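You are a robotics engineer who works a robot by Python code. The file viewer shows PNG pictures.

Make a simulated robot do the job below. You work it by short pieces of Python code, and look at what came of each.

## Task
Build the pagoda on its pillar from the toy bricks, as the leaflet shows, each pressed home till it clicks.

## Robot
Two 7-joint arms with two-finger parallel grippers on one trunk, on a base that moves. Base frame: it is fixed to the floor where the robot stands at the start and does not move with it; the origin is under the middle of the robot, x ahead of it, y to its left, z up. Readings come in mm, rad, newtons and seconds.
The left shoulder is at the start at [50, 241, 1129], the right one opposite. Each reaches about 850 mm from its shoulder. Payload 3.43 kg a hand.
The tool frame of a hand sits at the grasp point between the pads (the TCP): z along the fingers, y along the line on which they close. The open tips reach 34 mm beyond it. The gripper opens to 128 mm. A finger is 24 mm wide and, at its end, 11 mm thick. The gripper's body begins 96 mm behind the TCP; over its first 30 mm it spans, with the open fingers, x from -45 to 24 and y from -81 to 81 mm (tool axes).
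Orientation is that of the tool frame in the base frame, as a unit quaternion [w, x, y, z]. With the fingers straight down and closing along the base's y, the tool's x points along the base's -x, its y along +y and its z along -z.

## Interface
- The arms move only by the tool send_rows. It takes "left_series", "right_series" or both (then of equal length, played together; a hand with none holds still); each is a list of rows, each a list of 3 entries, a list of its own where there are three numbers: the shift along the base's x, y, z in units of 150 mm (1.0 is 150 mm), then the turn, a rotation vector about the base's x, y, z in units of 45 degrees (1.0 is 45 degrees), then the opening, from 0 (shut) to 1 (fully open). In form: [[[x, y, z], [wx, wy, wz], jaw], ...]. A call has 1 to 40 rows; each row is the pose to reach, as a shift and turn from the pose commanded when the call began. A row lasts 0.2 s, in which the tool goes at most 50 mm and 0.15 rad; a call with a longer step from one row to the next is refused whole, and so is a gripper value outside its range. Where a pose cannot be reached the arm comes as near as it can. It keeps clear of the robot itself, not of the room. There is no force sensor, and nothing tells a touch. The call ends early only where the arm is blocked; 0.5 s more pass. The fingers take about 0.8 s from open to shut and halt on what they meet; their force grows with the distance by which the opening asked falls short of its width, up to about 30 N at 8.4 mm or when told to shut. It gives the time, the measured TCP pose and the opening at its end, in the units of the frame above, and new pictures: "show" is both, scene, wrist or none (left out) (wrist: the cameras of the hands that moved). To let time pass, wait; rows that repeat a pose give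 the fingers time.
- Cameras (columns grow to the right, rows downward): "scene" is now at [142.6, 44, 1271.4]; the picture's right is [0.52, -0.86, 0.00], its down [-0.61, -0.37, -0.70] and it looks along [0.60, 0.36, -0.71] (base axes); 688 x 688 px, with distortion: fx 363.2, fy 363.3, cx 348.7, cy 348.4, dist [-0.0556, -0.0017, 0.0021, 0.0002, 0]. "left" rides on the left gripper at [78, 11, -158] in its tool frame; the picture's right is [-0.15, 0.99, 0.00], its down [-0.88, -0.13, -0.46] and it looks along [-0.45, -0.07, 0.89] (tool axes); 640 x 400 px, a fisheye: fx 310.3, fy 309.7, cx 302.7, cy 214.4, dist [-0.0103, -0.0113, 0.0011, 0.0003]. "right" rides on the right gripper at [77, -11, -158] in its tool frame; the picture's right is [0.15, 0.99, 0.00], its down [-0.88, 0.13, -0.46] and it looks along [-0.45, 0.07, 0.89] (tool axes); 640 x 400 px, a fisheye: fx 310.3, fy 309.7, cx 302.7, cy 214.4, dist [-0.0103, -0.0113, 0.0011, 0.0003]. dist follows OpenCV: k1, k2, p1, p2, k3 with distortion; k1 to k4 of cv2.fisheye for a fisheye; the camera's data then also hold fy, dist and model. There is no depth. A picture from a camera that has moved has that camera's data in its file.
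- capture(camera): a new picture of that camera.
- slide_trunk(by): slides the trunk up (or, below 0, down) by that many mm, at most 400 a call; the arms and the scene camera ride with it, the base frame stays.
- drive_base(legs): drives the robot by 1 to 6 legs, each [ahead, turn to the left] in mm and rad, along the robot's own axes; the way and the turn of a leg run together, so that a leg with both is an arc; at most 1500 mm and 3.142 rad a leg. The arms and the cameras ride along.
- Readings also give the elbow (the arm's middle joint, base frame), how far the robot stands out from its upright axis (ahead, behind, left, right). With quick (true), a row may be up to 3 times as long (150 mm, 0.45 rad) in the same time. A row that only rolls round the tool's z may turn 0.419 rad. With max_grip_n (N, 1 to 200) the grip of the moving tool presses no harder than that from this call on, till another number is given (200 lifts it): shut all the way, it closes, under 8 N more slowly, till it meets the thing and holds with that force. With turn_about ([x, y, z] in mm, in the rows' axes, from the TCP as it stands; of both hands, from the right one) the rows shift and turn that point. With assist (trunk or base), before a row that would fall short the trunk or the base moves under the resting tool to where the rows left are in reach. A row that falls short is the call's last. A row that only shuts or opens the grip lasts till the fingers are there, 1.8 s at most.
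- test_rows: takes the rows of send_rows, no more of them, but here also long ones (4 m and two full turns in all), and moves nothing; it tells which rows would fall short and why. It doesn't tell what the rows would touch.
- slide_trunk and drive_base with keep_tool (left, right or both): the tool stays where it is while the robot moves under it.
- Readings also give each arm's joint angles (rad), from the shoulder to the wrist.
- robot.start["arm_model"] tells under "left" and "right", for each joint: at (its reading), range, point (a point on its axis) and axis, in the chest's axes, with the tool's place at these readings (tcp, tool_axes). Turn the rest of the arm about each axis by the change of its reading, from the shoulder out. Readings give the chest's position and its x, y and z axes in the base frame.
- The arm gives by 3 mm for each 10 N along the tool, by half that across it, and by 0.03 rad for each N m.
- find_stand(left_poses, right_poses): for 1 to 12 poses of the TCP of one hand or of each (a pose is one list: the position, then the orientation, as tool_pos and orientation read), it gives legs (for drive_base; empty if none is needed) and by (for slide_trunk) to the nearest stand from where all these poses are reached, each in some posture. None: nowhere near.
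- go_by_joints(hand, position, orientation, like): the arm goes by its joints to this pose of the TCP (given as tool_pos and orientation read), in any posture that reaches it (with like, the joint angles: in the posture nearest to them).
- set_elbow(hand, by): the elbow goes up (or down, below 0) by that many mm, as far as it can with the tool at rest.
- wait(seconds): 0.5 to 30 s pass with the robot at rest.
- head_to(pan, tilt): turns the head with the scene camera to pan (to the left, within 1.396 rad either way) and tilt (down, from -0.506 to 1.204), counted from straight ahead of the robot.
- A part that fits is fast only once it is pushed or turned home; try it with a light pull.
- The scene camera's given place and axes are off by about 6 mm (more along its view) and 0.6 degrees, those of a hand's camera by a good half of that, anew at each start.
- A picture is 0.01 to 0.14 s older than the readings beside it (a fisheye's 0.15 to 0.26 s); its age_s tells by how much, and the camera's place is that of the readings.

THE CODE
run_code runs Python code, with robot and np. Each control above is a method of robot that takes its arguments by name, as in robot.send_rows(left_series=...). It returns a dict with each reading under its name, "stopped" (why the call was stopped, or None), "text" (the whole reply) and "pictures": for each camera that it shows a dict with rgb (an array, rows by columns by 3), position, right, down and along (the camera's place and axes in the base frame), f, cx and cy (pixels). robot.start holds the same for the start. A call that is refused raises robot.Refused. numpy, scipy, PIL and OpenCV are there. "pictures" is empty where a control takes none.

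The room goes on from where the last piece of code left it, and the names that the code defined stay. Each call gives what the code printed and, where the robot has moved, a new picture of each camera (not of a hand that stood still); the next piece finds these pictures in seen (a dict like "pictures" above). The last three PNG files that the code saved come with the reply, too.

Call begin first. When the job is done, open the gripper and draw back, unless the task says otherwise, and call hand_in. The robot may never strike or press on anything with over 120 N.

Request:
begin()

```text
The code runs in /workdir/runs/start0.
clock: 0.0
left_tool_pos: [369.6, 414.4, 1023.2]
left_orientation: [0.0, -0.001, 1.0, -0.001]
left_width: 127.9
left_joint angles: [-0.209, 1.93, 0.398, 1.906, 1.96, -1.611, 0.454]
left_elbow: [92.2, 528.2, 1238.5]
right_tool_pos: [366.4, 66.8, 1071.7]
right_orientation: [0.0, 0.001, 1.0, 0.002]
right_width: 128.0
right_joint angles: [1.866, 0.0, -1.319, 1.487, -1.286, 1.834, -1.576]
right_elbow: [344.2, -221.2, 1222.4]
trunk travel left (down, up): [-300.0, 101.0]
robot x, y, heading: [-0.9, -0.9, -0.001]
stands out: [417.0, 280.0, 598.0, 295.0]
chest position: [-0.9, -0.5, 1127.7]
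chest axes: [[1.0, 0.0, 0.0], [0.0, 1.0, 0.0], [0.0, 0.0, 1.0]]
head pan, tilt: [0.545, 0.796]
at 0 s; pictures: scene, right, left
```

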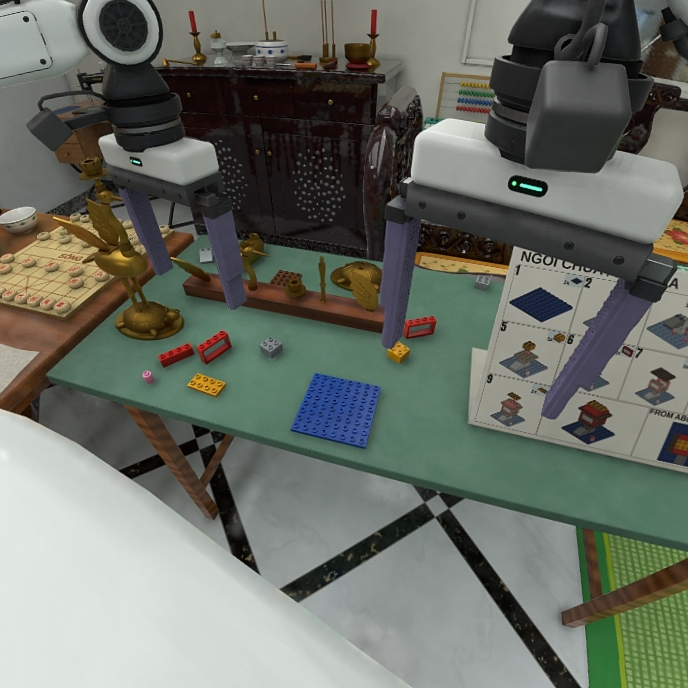

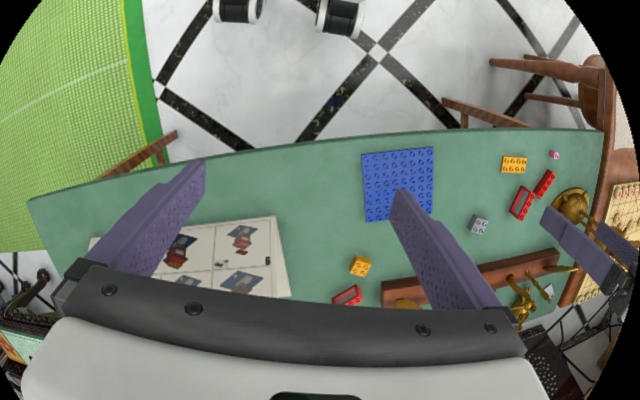

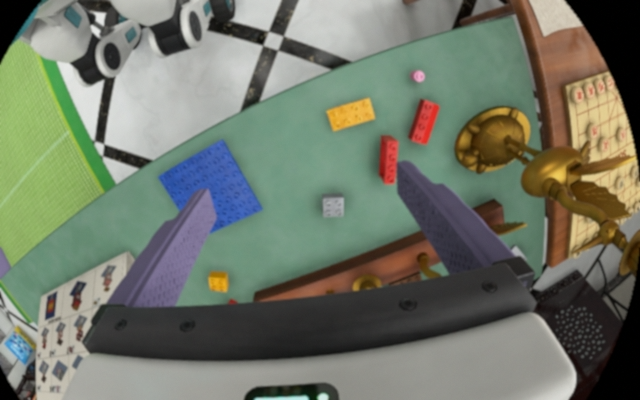

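```python
import numpy as np, cv2, json
from PIL import Image
s=robot.start
print(s.keys())
for k,v in s.items():
    if k not in('pictures','text'): print(k,v)
for c,p in s['pictures'].items():
    print(c,{k:(v if k!='rgb' else v.shape) for k,v in p.items()})
im=Image.fromarray(s['pictures']['scene']['rgb'])
im.crop((100,220,500,470)).resize((1600,1000),Image.LANCZOS).save('a.png')
import os; print(os.listdir('.'))
```

```text
dict_keys(['stopped', 'text', 'clock', 'left_tool_pos', 'left_orientation', 'left_width', 'left_joint angles', 'left_elbow', 'right_tool_pos', 'right_orientation', 'right_width', 'right_joint angles', 'right_elbow', 'trunk travel left (down, up)', 'robot x, y, heading', 'stands out', 'chest position', 'chest axes', 'head pan, tilt', 'pictures', 'arm_model'])
stopped None
clock 0.0
left_tool_pos [369.6, 414.4, 1023.2]
left_orientation [0.0, -0.001, 1.0, -0.001]
left_width 127.9
left_joint angles [-0.209, 1.93, 0.398, 1.906, 1.96, -1.611, 0.454]
left_elbow [92.2, 528.2, 1238.5]
right_tool_pos [366.4, 66.8, 1071.7]
right_orientation [0.0, 0.001, 1.0, 0.002]
right_width 128.0
right_joint angles [1.866, 0.0, -1.319, 1.487, -1.286, 1.834, -1.576]
right_elbow [344.2, -221.2, 1222.4]
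trunk travel left (down, up) [-300.0, 101.0]
robot x, y, heading [-0.9, -0.9, -0.001]
stands out [417.0, 280.0, 598.0, 295.0]
chest position [-0.9, -0.5, 1127.7]
chest axes [[1.0, 0.0, 0.0], [0.0, 1.0, 0.0], [0.0, 0.0, 1.0]]
head pan, tilt [0.545, 0.796]
arm_model {'left': {'at': [-0.20909, 1.93051, 0.39724, 1.90625, 1.95931, -1.61111, 0.45361], 'range': [[-1.15192, 2.96706], [-0.40143, 2.56563], [-2.56563, 2.56563], [0.03491, 2.51327], [-2.86234, 2.86234], [-2.00713, 2.00713], [-3.00197, 3.00197]], 'point': [[50.0, 176.8, 0.0], [50.0, 241.2, 0.0], [56.8, 328.2, 32.0], [92.2, 528.6, 110.0], [186.3, 503.4, 121.5], [369.6, 414.3, 129.7], [369.6, 414.3, 74.7]], 'axis': [[0.0, -1.0, 0.0], [0.9782, 0.0, -0.2076], [-0.0731, -0.936, -0.3443], [0.1994, 0.3246, -0.9246], [-0.8987, 0.4368, -0.0404], [-0.4371, -0.8994, -0.0002], [-0.0003, -0.0001, 1.0]], 'slides': [False, False, False, False, False, False, False], 'tcp': [369.7, 414.4, -106.3], 'tool_axes': [[-1.0, -0.0013, -0.0003], [-0.0013, 1.0, 0.0001], [0.0003, 0.0001, -1.0]]}, 'right': {'at': [1.86611, -0.0007, -1.31982, 1.48772, -1.28718, 1.83364, -1.57673], 'range': [[-1.15192, 2.96706], [-0.40143, 2.56563], [-2.56563, 2.56563], [0.03491, 2.51327], [-2.86234, 2.86234], [-2.00713, 2.00713], [-3.00197, 3.00197]], 'point': [[50.0, -176.7, 0.0], [50.0, -241.1, 0.0], [139.0, -241.1, 27.1], [345.1, -221.6, 94.9], [365.0, -130.5, 125.4], [366.3, 66.4, 178.6], [366.3, 66.5, 123.6]], 'axis': [[0.0, -1.0, 0.0], [0.291, 0.0, -0.9567], [0.9567, 0.0007, 0.291], [-0.2817, -0.2484, 0.9268], [0.0067, 0.9654, 0.2607], [-1.0, 0.007, -0.0001], [0.0001, 0.0009, -1.0]], 'slides': [False, False, False, False, False, False, False], 'tcp': [366.3, 66.7, -57.4], 'tool_axes': [[-1.0, 0.0009, -0.0001], [0.0009, 1.0, 0.0009], [0.0001, 0.0009, -1.0]]}}
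scene {'position': array([ 142.6,   44. , 1271.4]), 'right': array([ 0.5174, -0.8557,  0.    ]), 'down': array([-0.6117, -0.3699, -0.6993]), 'along': array([ 0.5984,  0.3619, -0.7148]), 'f': 363.2, 'cx': 348.7, 'cy': 348.4, 'fy': 363.3, 'dist': array([-0.0556, -0.0017,  0.0021,  0.0002,  0.    ]), 'model': 'radial', 'age_s': 0.029, 'rgb': (688, 688, 3)}
right {'position': array([ 289.9,   55.4, 1230.2]), 'right': array([-1.466e-01,  9.892e-01, -4.000e-04]), 'down': array([0.8801, 0.1306, 0.4565]), 'along': array([ 0.4516,  0.0665, -0.8897]), 'f': 310.3, 'cx': 302.7, 'cy': 214.4, 'fy': 309.7, 'dist': array([-0.0103, -0.0113,  0.0011,  0.0003]), 'model': 'fisheye', 'age_s': 0.26, 'rgb': (400, 640, 3)}
left {'position': array([ 290.9,  426.1, 1180.4]), 'right': array([1.449e-01, 9.894e-01, 9.000e-04]), 'down': array([ 0.88  , -0.1292,  0.457 ]), 'along': array([ 0.4523, -0.0654, -0.8894]), 'f': 310.3, 'cx': 302.7, 'cy': 214.4, 'fy': 309.7, 'dist': array([-0.0103, -0.0113,  0.0011,  0.0003]), 'model': 'fisheye', 'age_s': 0.215, 'rgb': (400, 640, 3)}
['now.json', '.link', '.new', 'a.png', '.mark', '.shown', 'printed.txt', 'pics']
at 0 s; pictures: a.png
```

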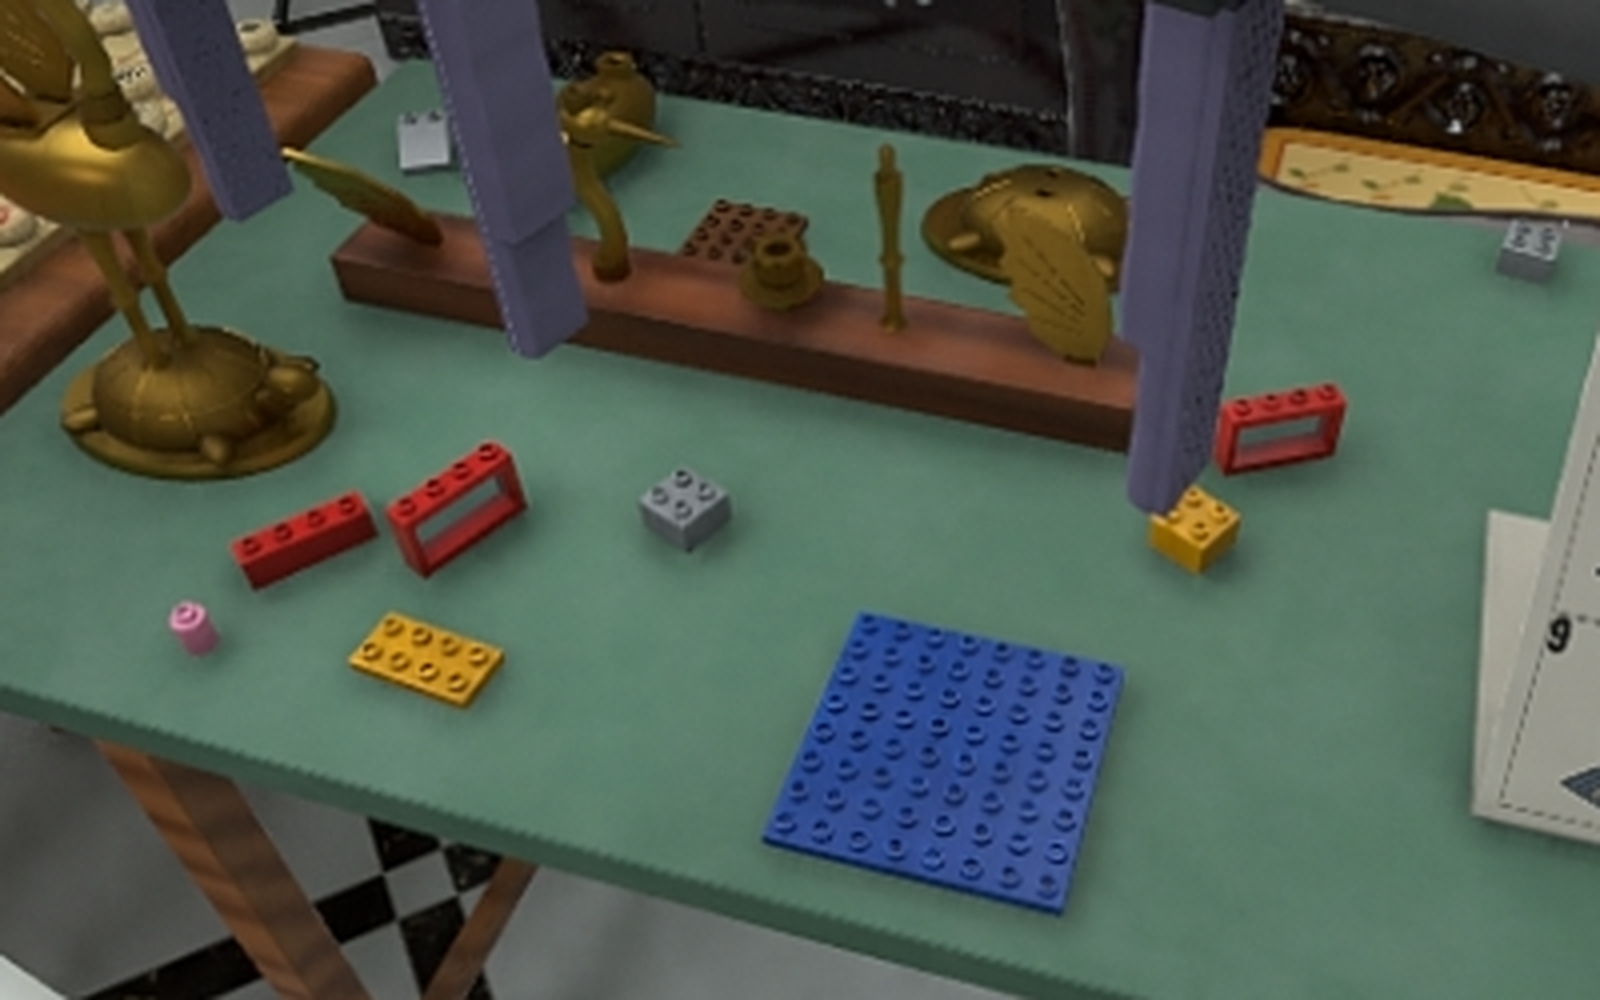

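```python
from scipy.spatial.transform import Rotation as Rot
from scipy.optimize import least_squares
np.set_printoptions(precision=2,suppress=True,linewidth=150)
def KD(p):
    K=np.array([[p['f'],0,p['cx']],[0,p['fy'],p['cy']],[0,0,1.]]); return K,np.array(p['dist'],float)
def Rc(p):
    R=np.array([p['right'],p['down'],p['along']],float).T
    u,_,vt=np.linalg.svd(R); return u@vt
def rays(p,uv):
    uv=np.array(uv,float).reshape(-1,1,2);K,D=KD(p)
    if p['model']=='fisheye': n=cv2.fisheye.undistortPoints(uv,K,D)
    else: n=cv2.undistortPointsIter(uv,K,D,None,None,(3,50,1e-9))
    n=n.reshape(-1,2); d=np.c_[n,np.ones(len(n))]@Rc(p).T
    return d/np.linalg.norm(d,axis=1)[:,None]
def proj(p,X):
    X=np.array(X,float).reshape(-1,3);c=(X-p['position'])@Rc(p);K,D=KD(p)
    if p['model']=='fisheye':
        r=np.hypot(c[:,0],c[:,1]);th=np.arctan2(r,c[:,2])
        td=th*(1+D[0]*th**2+D[1]*th**4+D[2]*th**6+D[3]*th**8)
        s=td/np.maximum(r,1e-12)
        return np.c_[K[0,0]*s*c[:,0]+K[0,2],K[1,1]*s*c[:,1]+K[1,2]]
    x=c[:,0]/c[:,2];y=c[:,1]/c[:,2];r2=x*x+y*y
    k=1+D[0]*r2+D[1]*r2*r2+D[4]*r2**3
    xd=x*k+2*D[2]*x*y+D[3]*(r2+2*x*x);yd=y*k+D[2]*(r2+2*y*y)+2*D[3]*x*y
    return np.c_[K[0,0]*xd+K[0,2],K[1,1]*yd+K[1,2]]
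def onz(p,uv,z):
    d=rays(p,uv);t=(z-p['position'][2])/d[:,2];return p['position']+d*t[:,None]
def tri(obs):
    A=np.zeros((3,3));b=np.zeros(3)
    for p,uv in obs:
        d=rays(p,uv)[0];M=np.eye(3)-np.outer(d,d);A+=M;b+=M@p['position']
    X=np.linalg.solve(A,b)
    return X,[np.round(proj(p,X)[0]-uv,1) for p,uv in obs]
P0=s['pictures']
print(tri([(P0['scene'],(147,374)),(P0['right'],(555,154)),(P0['left'],(419,75))]))
print(tri([(P0['scene'],(271,343)),(P0['right'],(480,226)),(P0['left'],(333,207))]))
for a,b,c in [((291,430),(432,146),(222,140)),((365,447),(361,153),(159,178)),((315,373),(433,213),(262,209))]:
    print(tri([(P0['scene'],a),(P0['right'],b),(P0['left'],c)]))
```

```text
(array([316.08, 584.57, 759.93]), [array([1.8, 2.3]), array([2.3, 0.5]), array([0.1, 1.2])])
(array([501.91, 442.27, 759.23]), [array([0.3, 1. ]), array([ 0.8, -0.4]), array([0.2, 1.6])])
(array([374.48, 294.28, 739.88]), [array([1.7, 0.1]), array([ 1.2, -0.3]), array([ 0.3, -0.4])])
(array([412.4 , 172.65, 739.37]), [array([ 1.9, -0.4]), array([1.1, 0.5]), array([ 0.1, -1.6])])
(array([495.63, 332.05, 743.97]), [array([ 0.3, -0.3]), array([ 0.1, -1.1]), array([0.3, 0.9])])
at 0 s; pictures: none, as the robot has not moved
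```

```python
import time
def q2R(q): return Rot.from_quat([q[1],q[2],q[3],q[0]])
def R2q(R):
    q=R.as_quat(); return [q[3],q[0],q[1],q[2]]
RD=q2R([0,0,1,0])
def down(yaw=0): return Rot.from_euler('z',yaw,degrees=True)*RD
last=dict(s)
cmd={h:[np.array(s[h+'_tool_pos'],float),q2R(s[h+'_orientation']),1.0] for h in('left','right')}
def upd(r):
    global last
    last=r; return r
def pose(h,r=None):
    r=r or last; return np.array(r[h+'_tool_pos'],float),q2R(r[h+'_orientation'])
def resync(h):
    p,R=pose(h); cmd[h][0]=p; cmd[h][1]=R
def mkrows(h,pos,R,jaw,step,astep,hold=0):
    p0,R0,j0=cmd[h]
    d=pos-p0; w=(R*R0.inv()).as_rotvec()
    n=max(1,int(np.ceil(np.linalg.norm(d)/step)),int(np.ceil(np.linalg.norm(w)/astep)))
    rows=[[list(map(float,d*i/n/150)),list(map(float,w*i/n/(np.pi/4))),float(jaw)] for i in range(1,n+1)]
    return rows+[rows[-1]]*hold
def rep(h,r=None):
    r=r or last
    p,R=pose(h,r); e=(R*cmd[h][1].inv()).as_rotvec()
    print(h,'t=%.1f'%r['clock'],'pos',p,'err',p-cmd[h][0],'roterr(deg)',np.degrees(e),'w',r[h+'_width'],'stop',r['stopped'])
def mv(h,pos=None,R=None,jaw=None,step=35,astep=0.12,hold=0,quiet=False,**kw):
    pos=cmd[h][0].copy() if pos is None else np.array(pos,float)
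    R=cmd[h][1] if R is None else R
    jaw=cmd[h][2] if jaw is None else jaw
    rows=mkrows(h,pos,R,jaw,step,astep,hold)
    assert len(rows)<=40,len(rows)
    r=upd(robot.send_rows(**{h+'_series':rows},**kw))
    cmd[h]=[pos,R,jaw]
    if not quiet or r['stopped']: rep(h,r)
    if r['stopped']: print(r['text'])
    return r
def test(h,pos,R=None):
    R=cmd[h][1] if R is None else R
    rows=mkrows(h,np.array(pos,float),R,cmd[h][2],45,0.14)
    r=robot.test_rows(**{h+'_series':rows}); print(r['text'][:900]); return r
def cap(c):
    r=robot.capture(camera=c); return r['pictures'][c]
def crop(p,box,sc=4,name='a.png'):
    im=Image.fromarray(p['rgb']).crop(box); im=im.resize((im.width*sc,im.height*sc),Image.BICUBIC); im.save(name); return im
test('right',[300,-280,1100])
r=mv('right',[300,-280,1100])
print(r['text'])
r=upd(robot.head_to(pan=-0.1,tilt=0.75))
crop(r['pictures']['scene'],(150,150,550,500),4)
```

```text
every row is in reach
right t=2.7 pos [ 297.5 -279.1 1101.1] err [-2.5  0.9  1.1] roterr(deg) [ 0.11 -0.    0.11] w 128.0 stop None
clock: 2.7
left_tool_pos: [369.7, 414.5, 1023.2]
left_orientation: [0.0, -0.001, 1.0, -0.001]
left_width: 127.9
left_joint angles: [-0.208, 1.93, 0.398, 1.904, 1.962, -1.613, 0.454]
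left_elbow: [91.2, 525.0, 1234.6]
right_tool_pos: [297.5, -279.1, 1101.1]
right_orientation: [0.0, 0.0, 1.0, 0.003]
right_width: 128.0
right_joint angles: [2.093, 1.159, -1.365, 2.145, -0.979, 1.995, -1.998]
right_elbow: [171.6, -515.4, 1203.8]
right joints allow a turn about the tool's z of: [5.236, -0.873]
trunk travel left (down, up): [-300.0, 101.0]
robot x, y, heading: [-0.9, -0.9, -0.001]
stands out: [415.0, 280.0, 598.0, 582.0]
chest position: [0.1, 1.1, 1127.8]
chest axes: [[1.0, 0.0, -0.0001], [0.0, 1.0, -0.0001], [0.0001, 0.0001, 1.0]]
head pan, tilt: [0.545, 0.796]
at 4 s; pictures: scene, right, a.png
```

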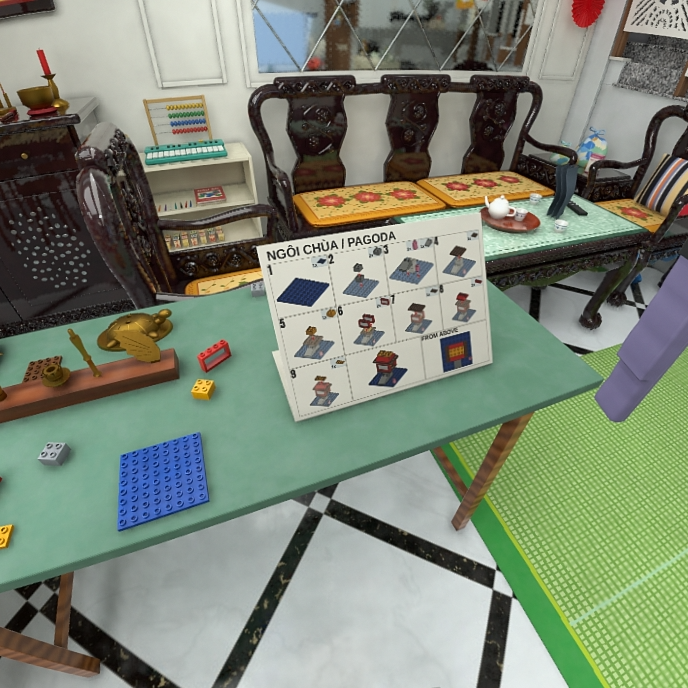

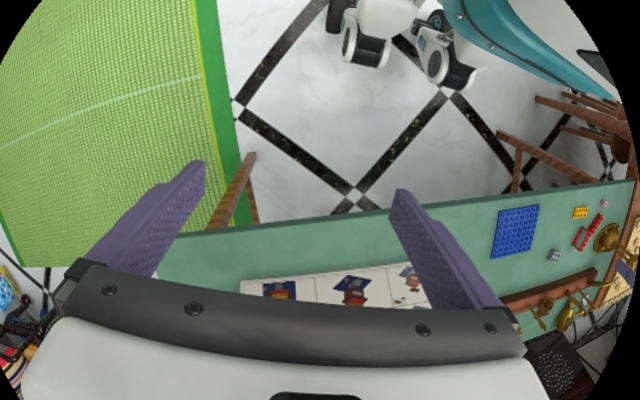

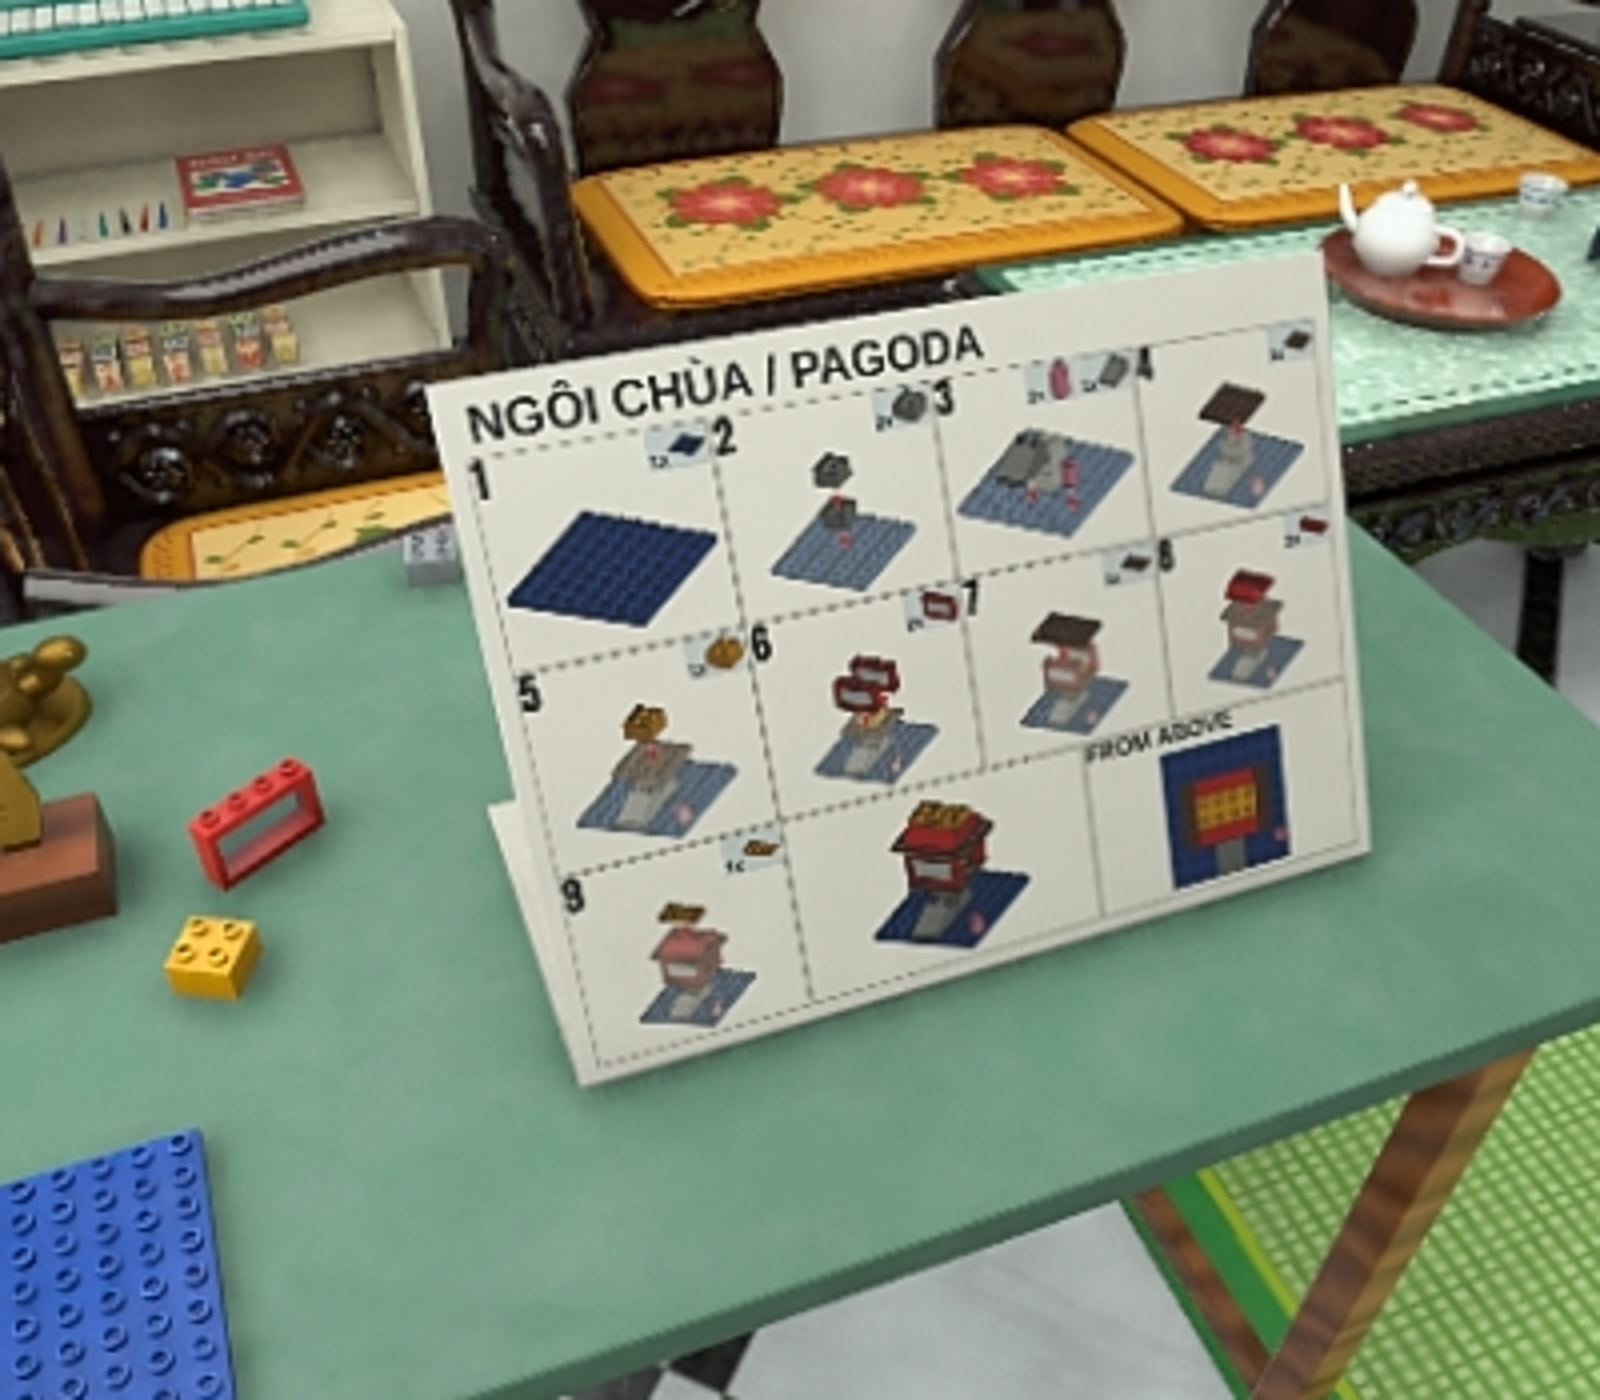

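```python
S1=r['pictures']['scene']; R1=seen['right']
ZT=738
print(onz(S1,[(295.5,421),(492.5,363),(272,351)],ZT))
print('table',onz(S1,[(0,583),(603,382),(487,279),(240,287)],ZT))
print(onz(P0['scene'],[(47,374),(200,236),(415,260)],ZT))
print(tri([(S1,(257,246)),(P0['scene'],(513,246))]))
print(tri([(S1,(295.5,421)),(P0['scene'],(470,424)),(P0['right'],(275,216))]))
print('grey2',tri([(S1,(257,286)),(P0['scene'],(483,279))]))
print('yellow',tri([(S1,(203,386)),(P0['scene'],(399,349))]))
print('win2',tri([(S1,(213,349)),(P0['scene'],(421,320))]))
print(S1['position'])
r=upd(robot.head_to(pan=0.5,tilt=0.6))
```

```text
[[ 547.67   48.83  738.  ]
 [ 653.75 -358.98  738.  ]
 [ 735.03  100.84  738.  ]]
table [[ 312.36  451.46  738.  ]
 [ 579.26 -566.49  738.  ]
 [ 969.01 -470.59  738.  ]
 [ 993.61  200.71  738.  ]]
[[215.82 795.72 738.  ]
 [763.81 944.77 738.  ]
 [970.31 333.87 738.  ]]
(array([ 680.25,   83.02, 1004.83]), [array([0.2, 3.7]), array([ 1.6, -3.7])])
(array([549.68,  44.82, 733.46]), [array([2.5, 0.4]), array([-0.9, -2.7]), array([ 0.9, -1.3])])
grey2 (array([913.64, 140.22, 784.79]), [array([0.2, 1.5]), array([ 0.5, -1.5])])
yellow (array([608.58, 212.62, 776.76]), [array([0.3, 1.5]), array([ 0.4, -1.4])])
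win2 (array([689.55, 204.42, 792.97]), [array([0.2, 1.2]), array([ 0.3, -1.1])])
[ 156.6   -8.4 1274.4]
at 6 s; pictures: scene
```

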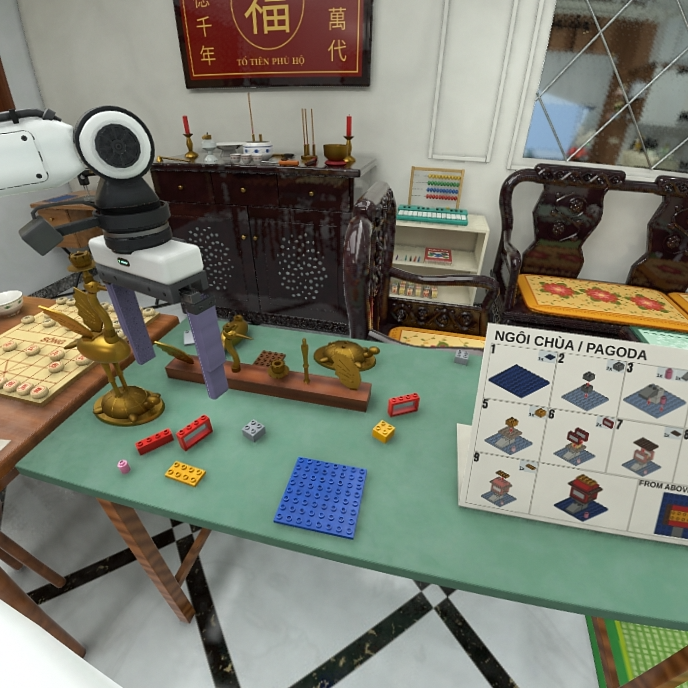

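```python
LO=np.array([549,47,737.]);Lu=np.array([105,-406,0.]);Lu/=np.linalg.norm(Lu)
Lv=np.array([680,83,1005.])-LO;Lv-=Lu*(Lv@Lu);print(np.linalg.norm(Lv));Lv/=np.linalg.norm(Lv);Ln=np.cross(Lu,Lv);print(Lu,Lv,Ln)
CAMT={'right':np.array([77,-11,-158.]),'left':np.array([78,11,-158.])}
zt=-Ln;xt=-Lv;yt=np.cross(zt,xt)
RL=Rot.from_matrix(np.array([xt,yt,zt]).T)
def leafpose(u,v,d):
    c=LO+Lu*u+Lv*v+Ln*d
    return c-RL.apply(CAMT['right'])
p=leafpose(210,100,320);print(p)
test('right',p,RL)
```

```text
300.46095356913054
[ 0.25 -0.97  0.  ] [0.44 0.11 0.89] [-0.86 -0.22  0.45]
[ 536.41 -161.8   968.12]
every row is in reach
at 6 s; pictures: scene
```

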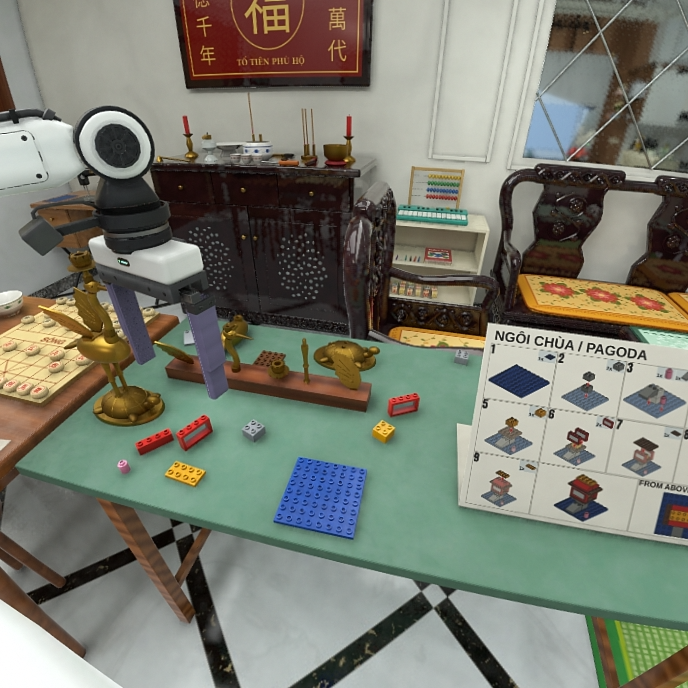

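```python
def rect(p,O,U,V,u0,u1,v0,v1,sc,interp=cv2.INTER_CUBIC):
    us=u0+(np.arange(int((u1-u0)*sc))+.5)/sc;vs=v1-(np.arange(int((v1-v0)*sc))+.5)/sc
    uu,vv=np.meshgrid(us,vs);X=np.array(O,float)+uu[...,None]*U+vv[...,None]*V
    m=proj(p,X.reshape(-1,3)).reshape(len(vs),len(us),2).astype(np.float32)
    return cv2.remap(p['rgb'],m[...,0],m[...,1],interp)
r=mv('right',p,RL)
robot.wait(seconds=0.5)
L0=cap('right')
Image.fromarray(rect(L0,LO,Lu,Lv,-20,440,-20,320,3.5)).save('a.png')
```

```text
right t=8.0 pos [ 536.  -160.9  966.5] err [-0.41  0.9  -1.62] roterr(deg) [-0.14  0.05 -0.02] w 128.0 stop None
at 8 s; pictures: scene, right, a.png
```

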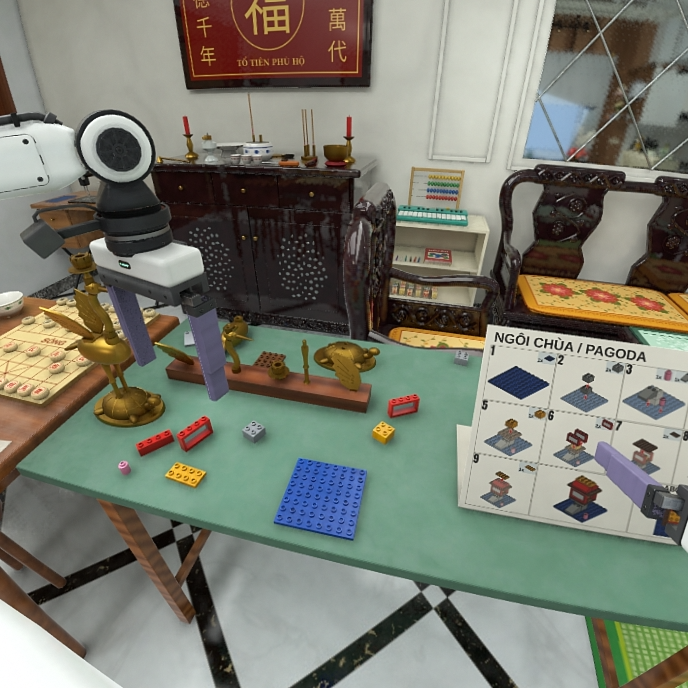

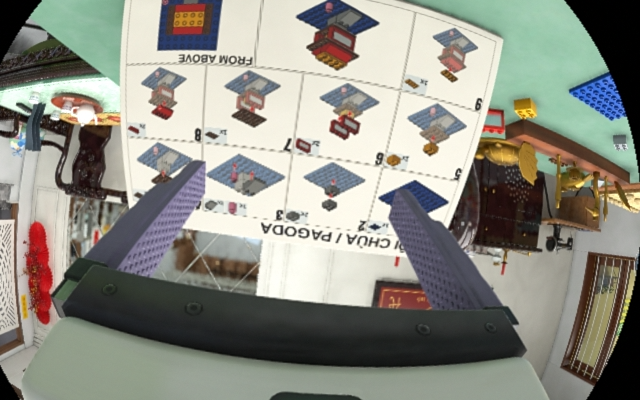

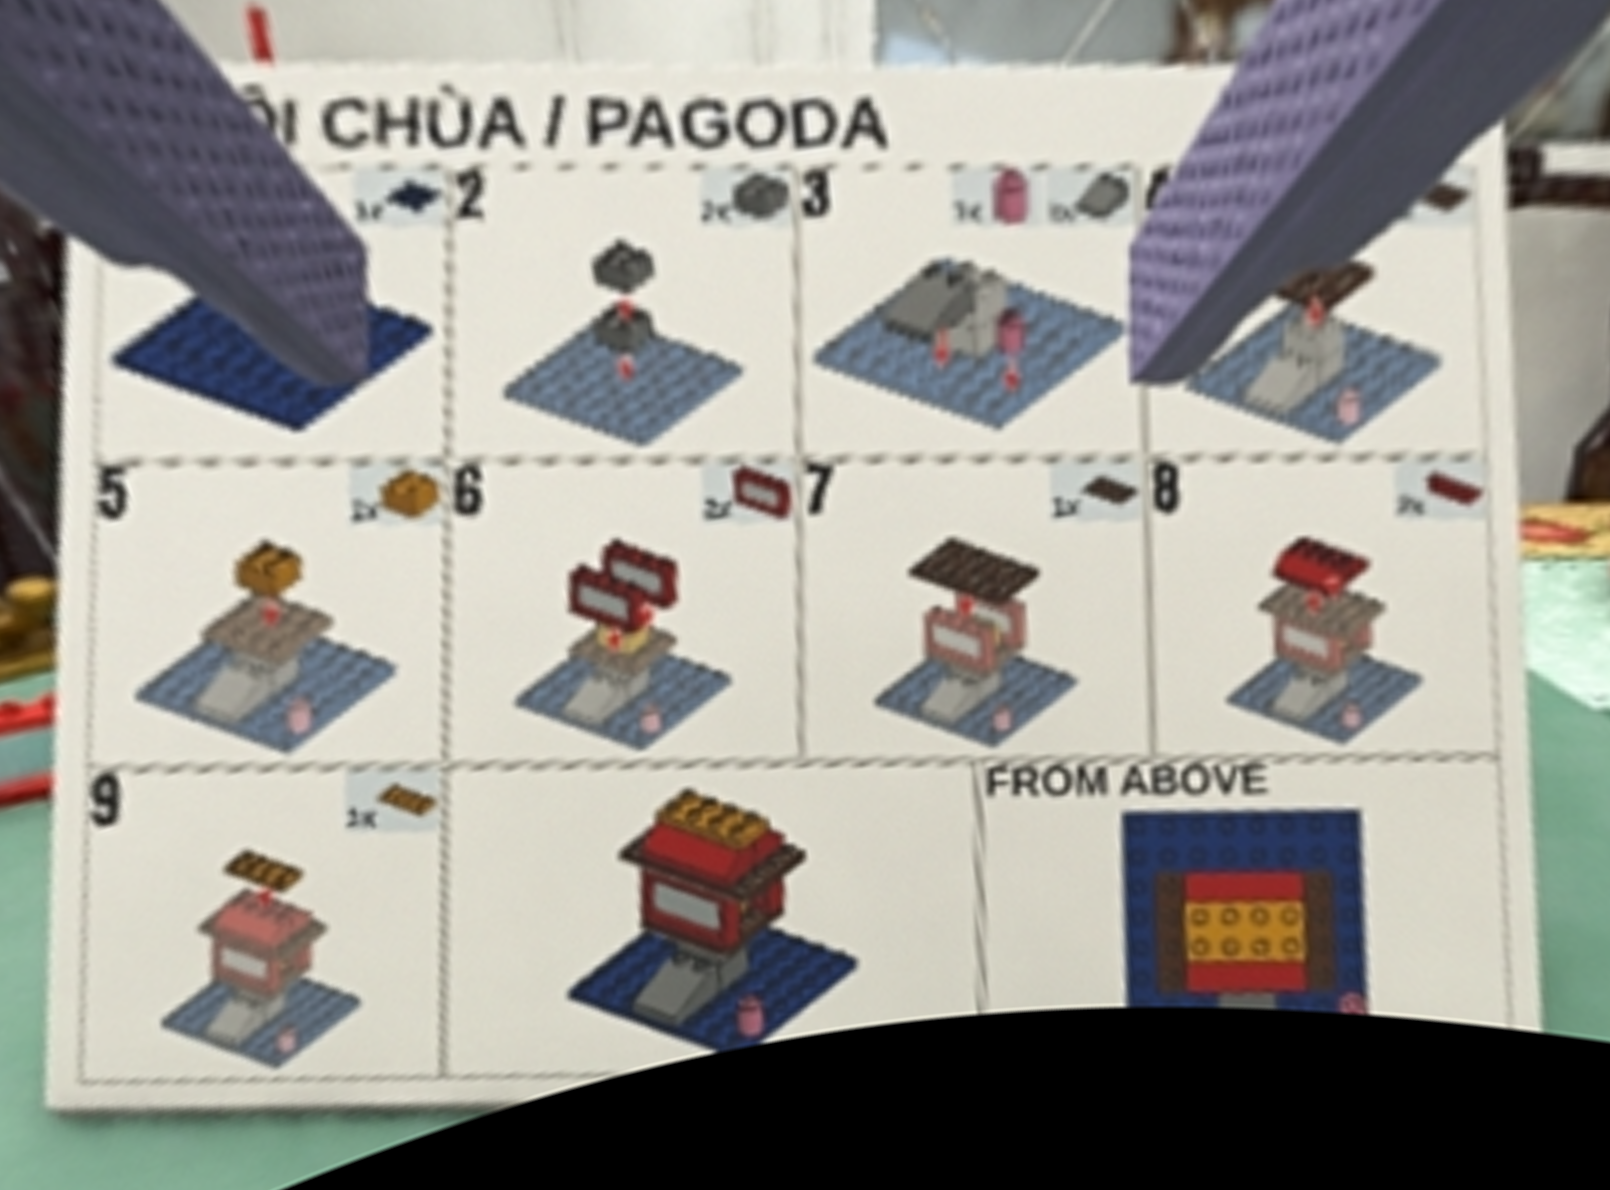

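```python
LP={}
def leafshot(u,v,d,name,du=75,dv=55):
    mv('right',leafpose(u,v-15,d),RL,quiet=True); robot.wait(seconds=0.5)
    p=cap('right'); LP[(u,v)]=p
    Image.fromarray(rect(p,LO,Lu,Lv,u-du,u+du,v-dv,v+dv,8)).save(name)
leafshot(255,232,222,'a.png')
leafshot(155,232,222,'b.png')
leafshot(355,232,222,'c.png')
```

```text
at 15 s; pictures: scene, right, a.png, b.png, c.png
```

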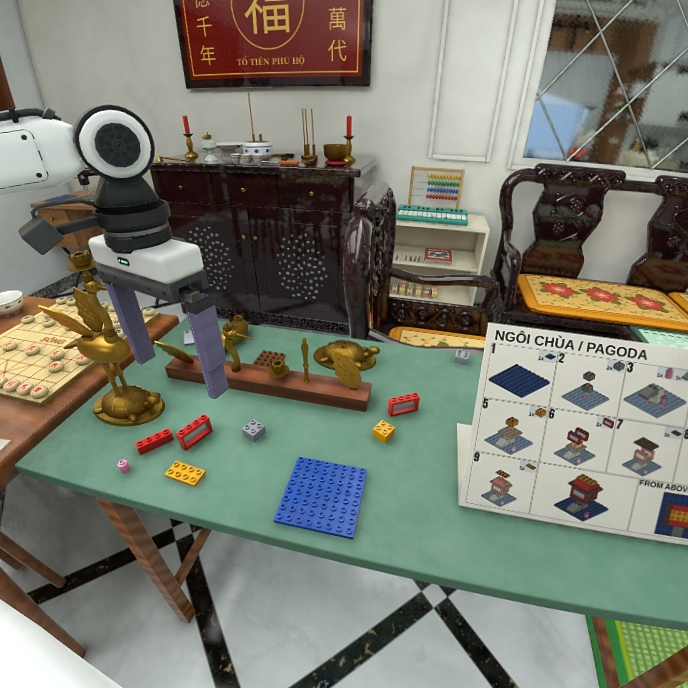

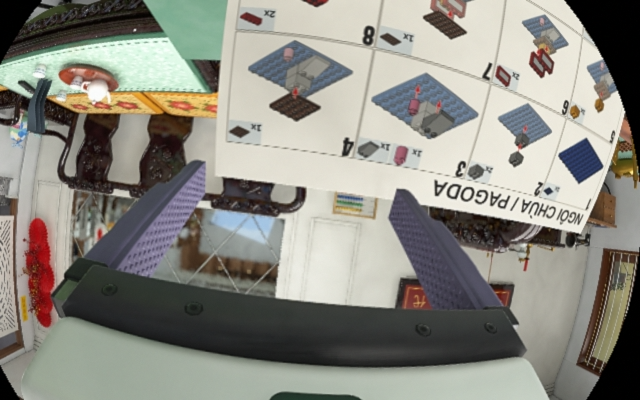

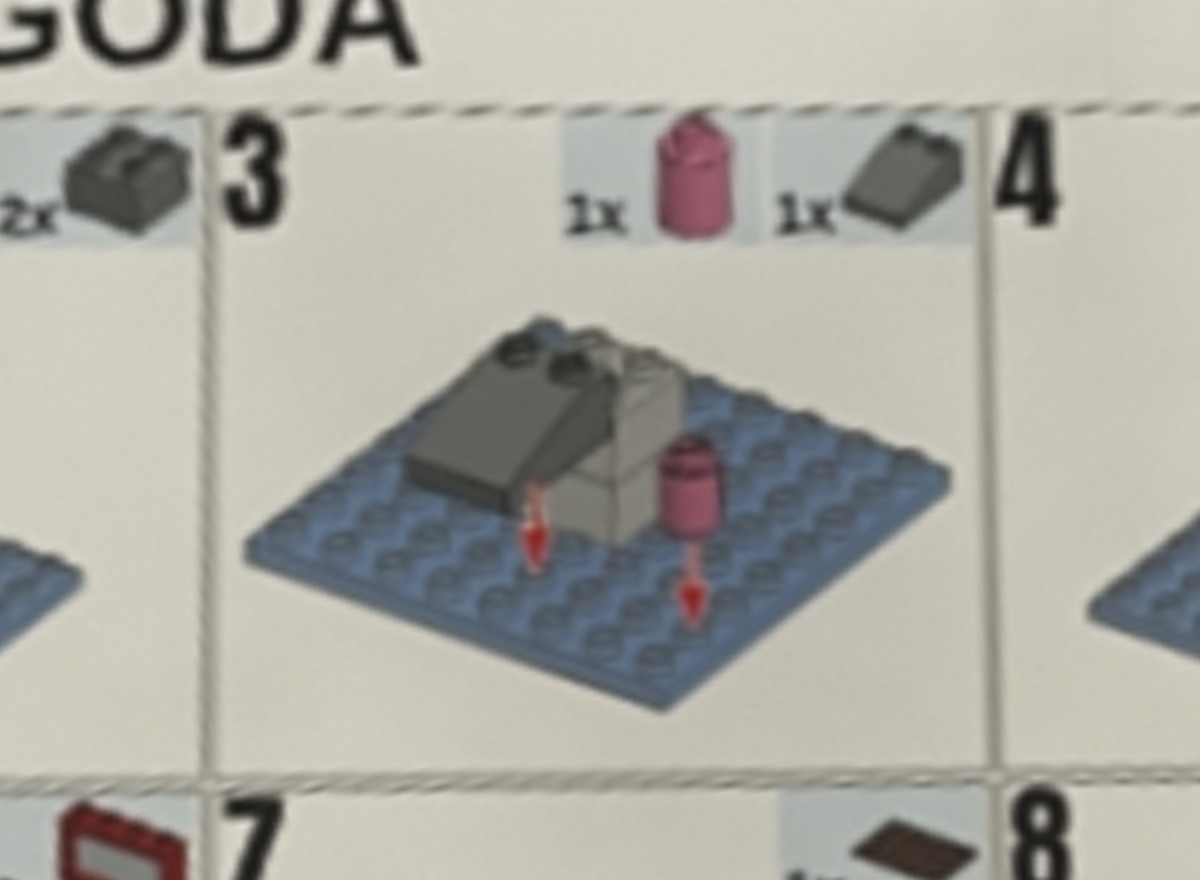

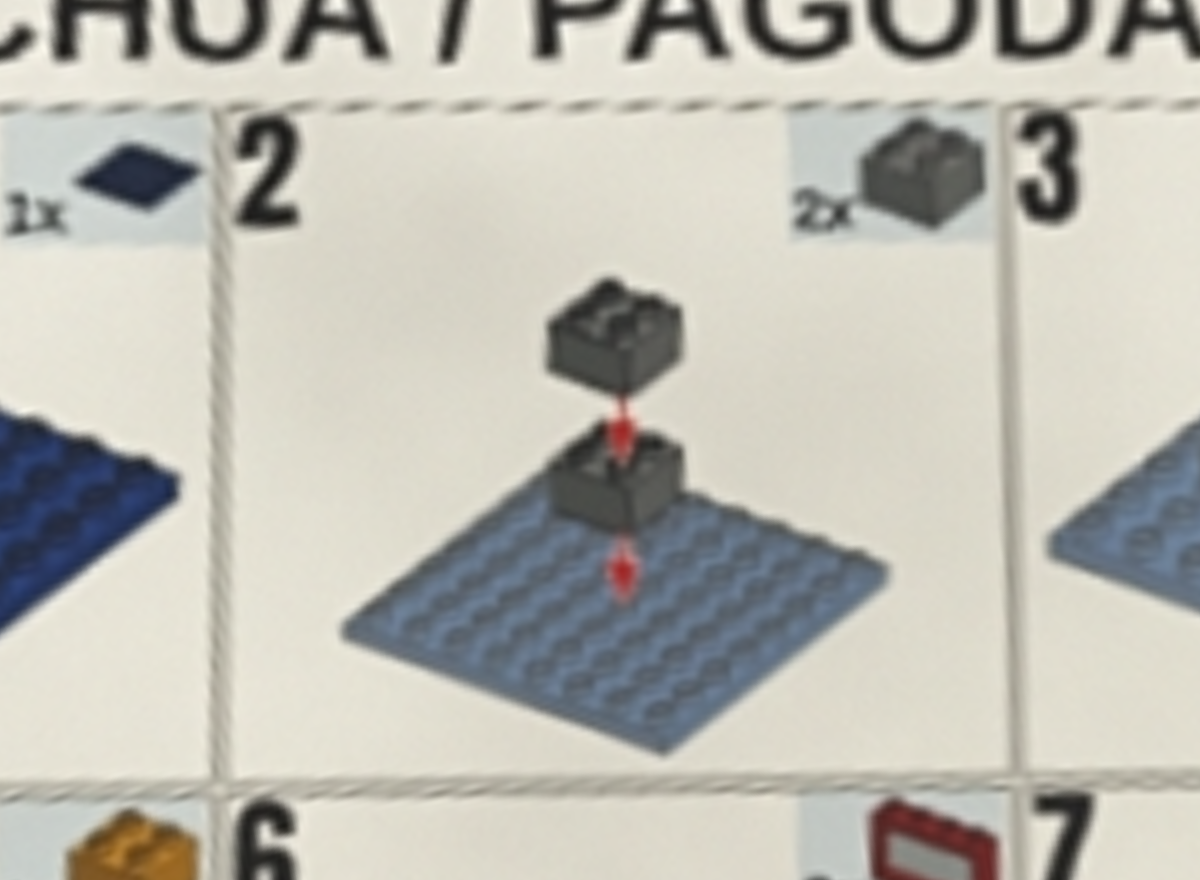

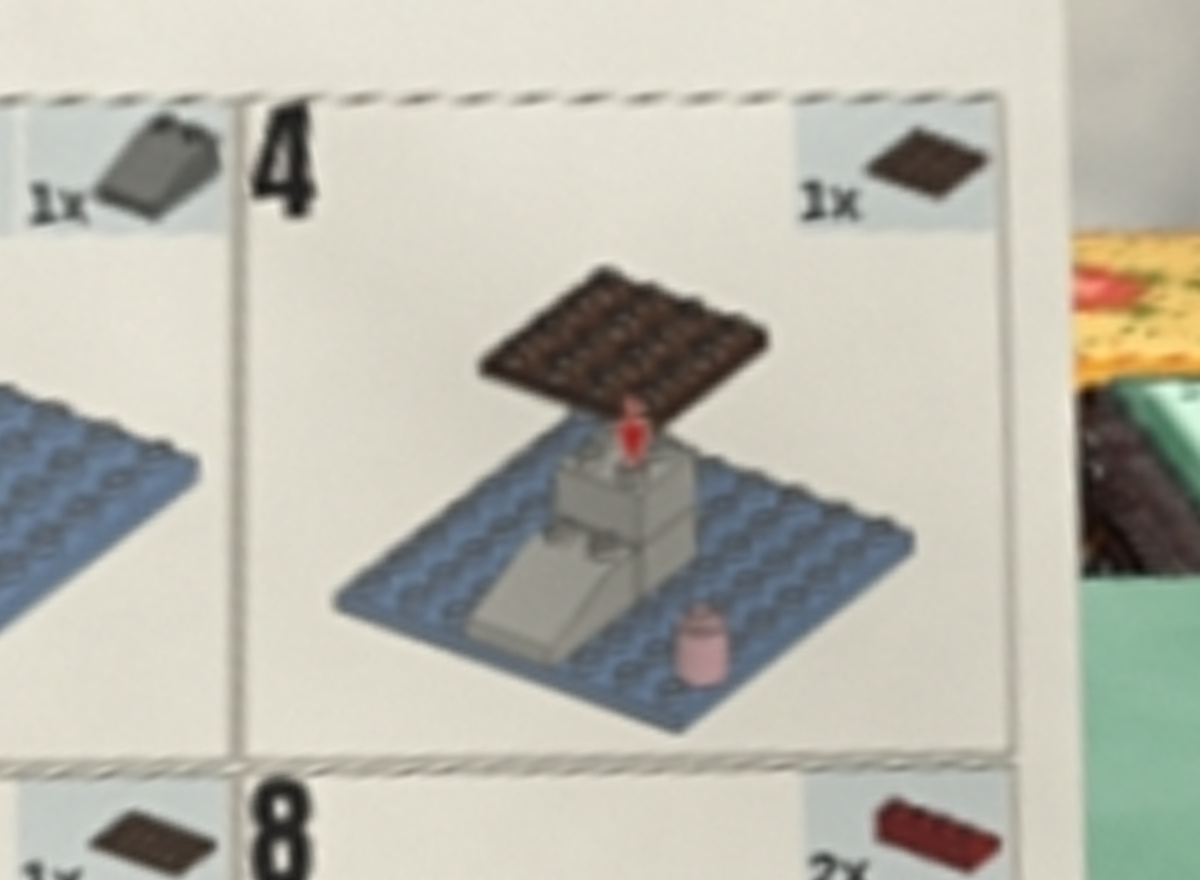

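```python
leafshot(305,145,226,'a.png',du=105)
leafshot(335,50,230,'b.png')
leafshot(185,50,230,'c.png')
```

```text
at 20 s; pictures: scene, right, a.png, b.png, c.png
```

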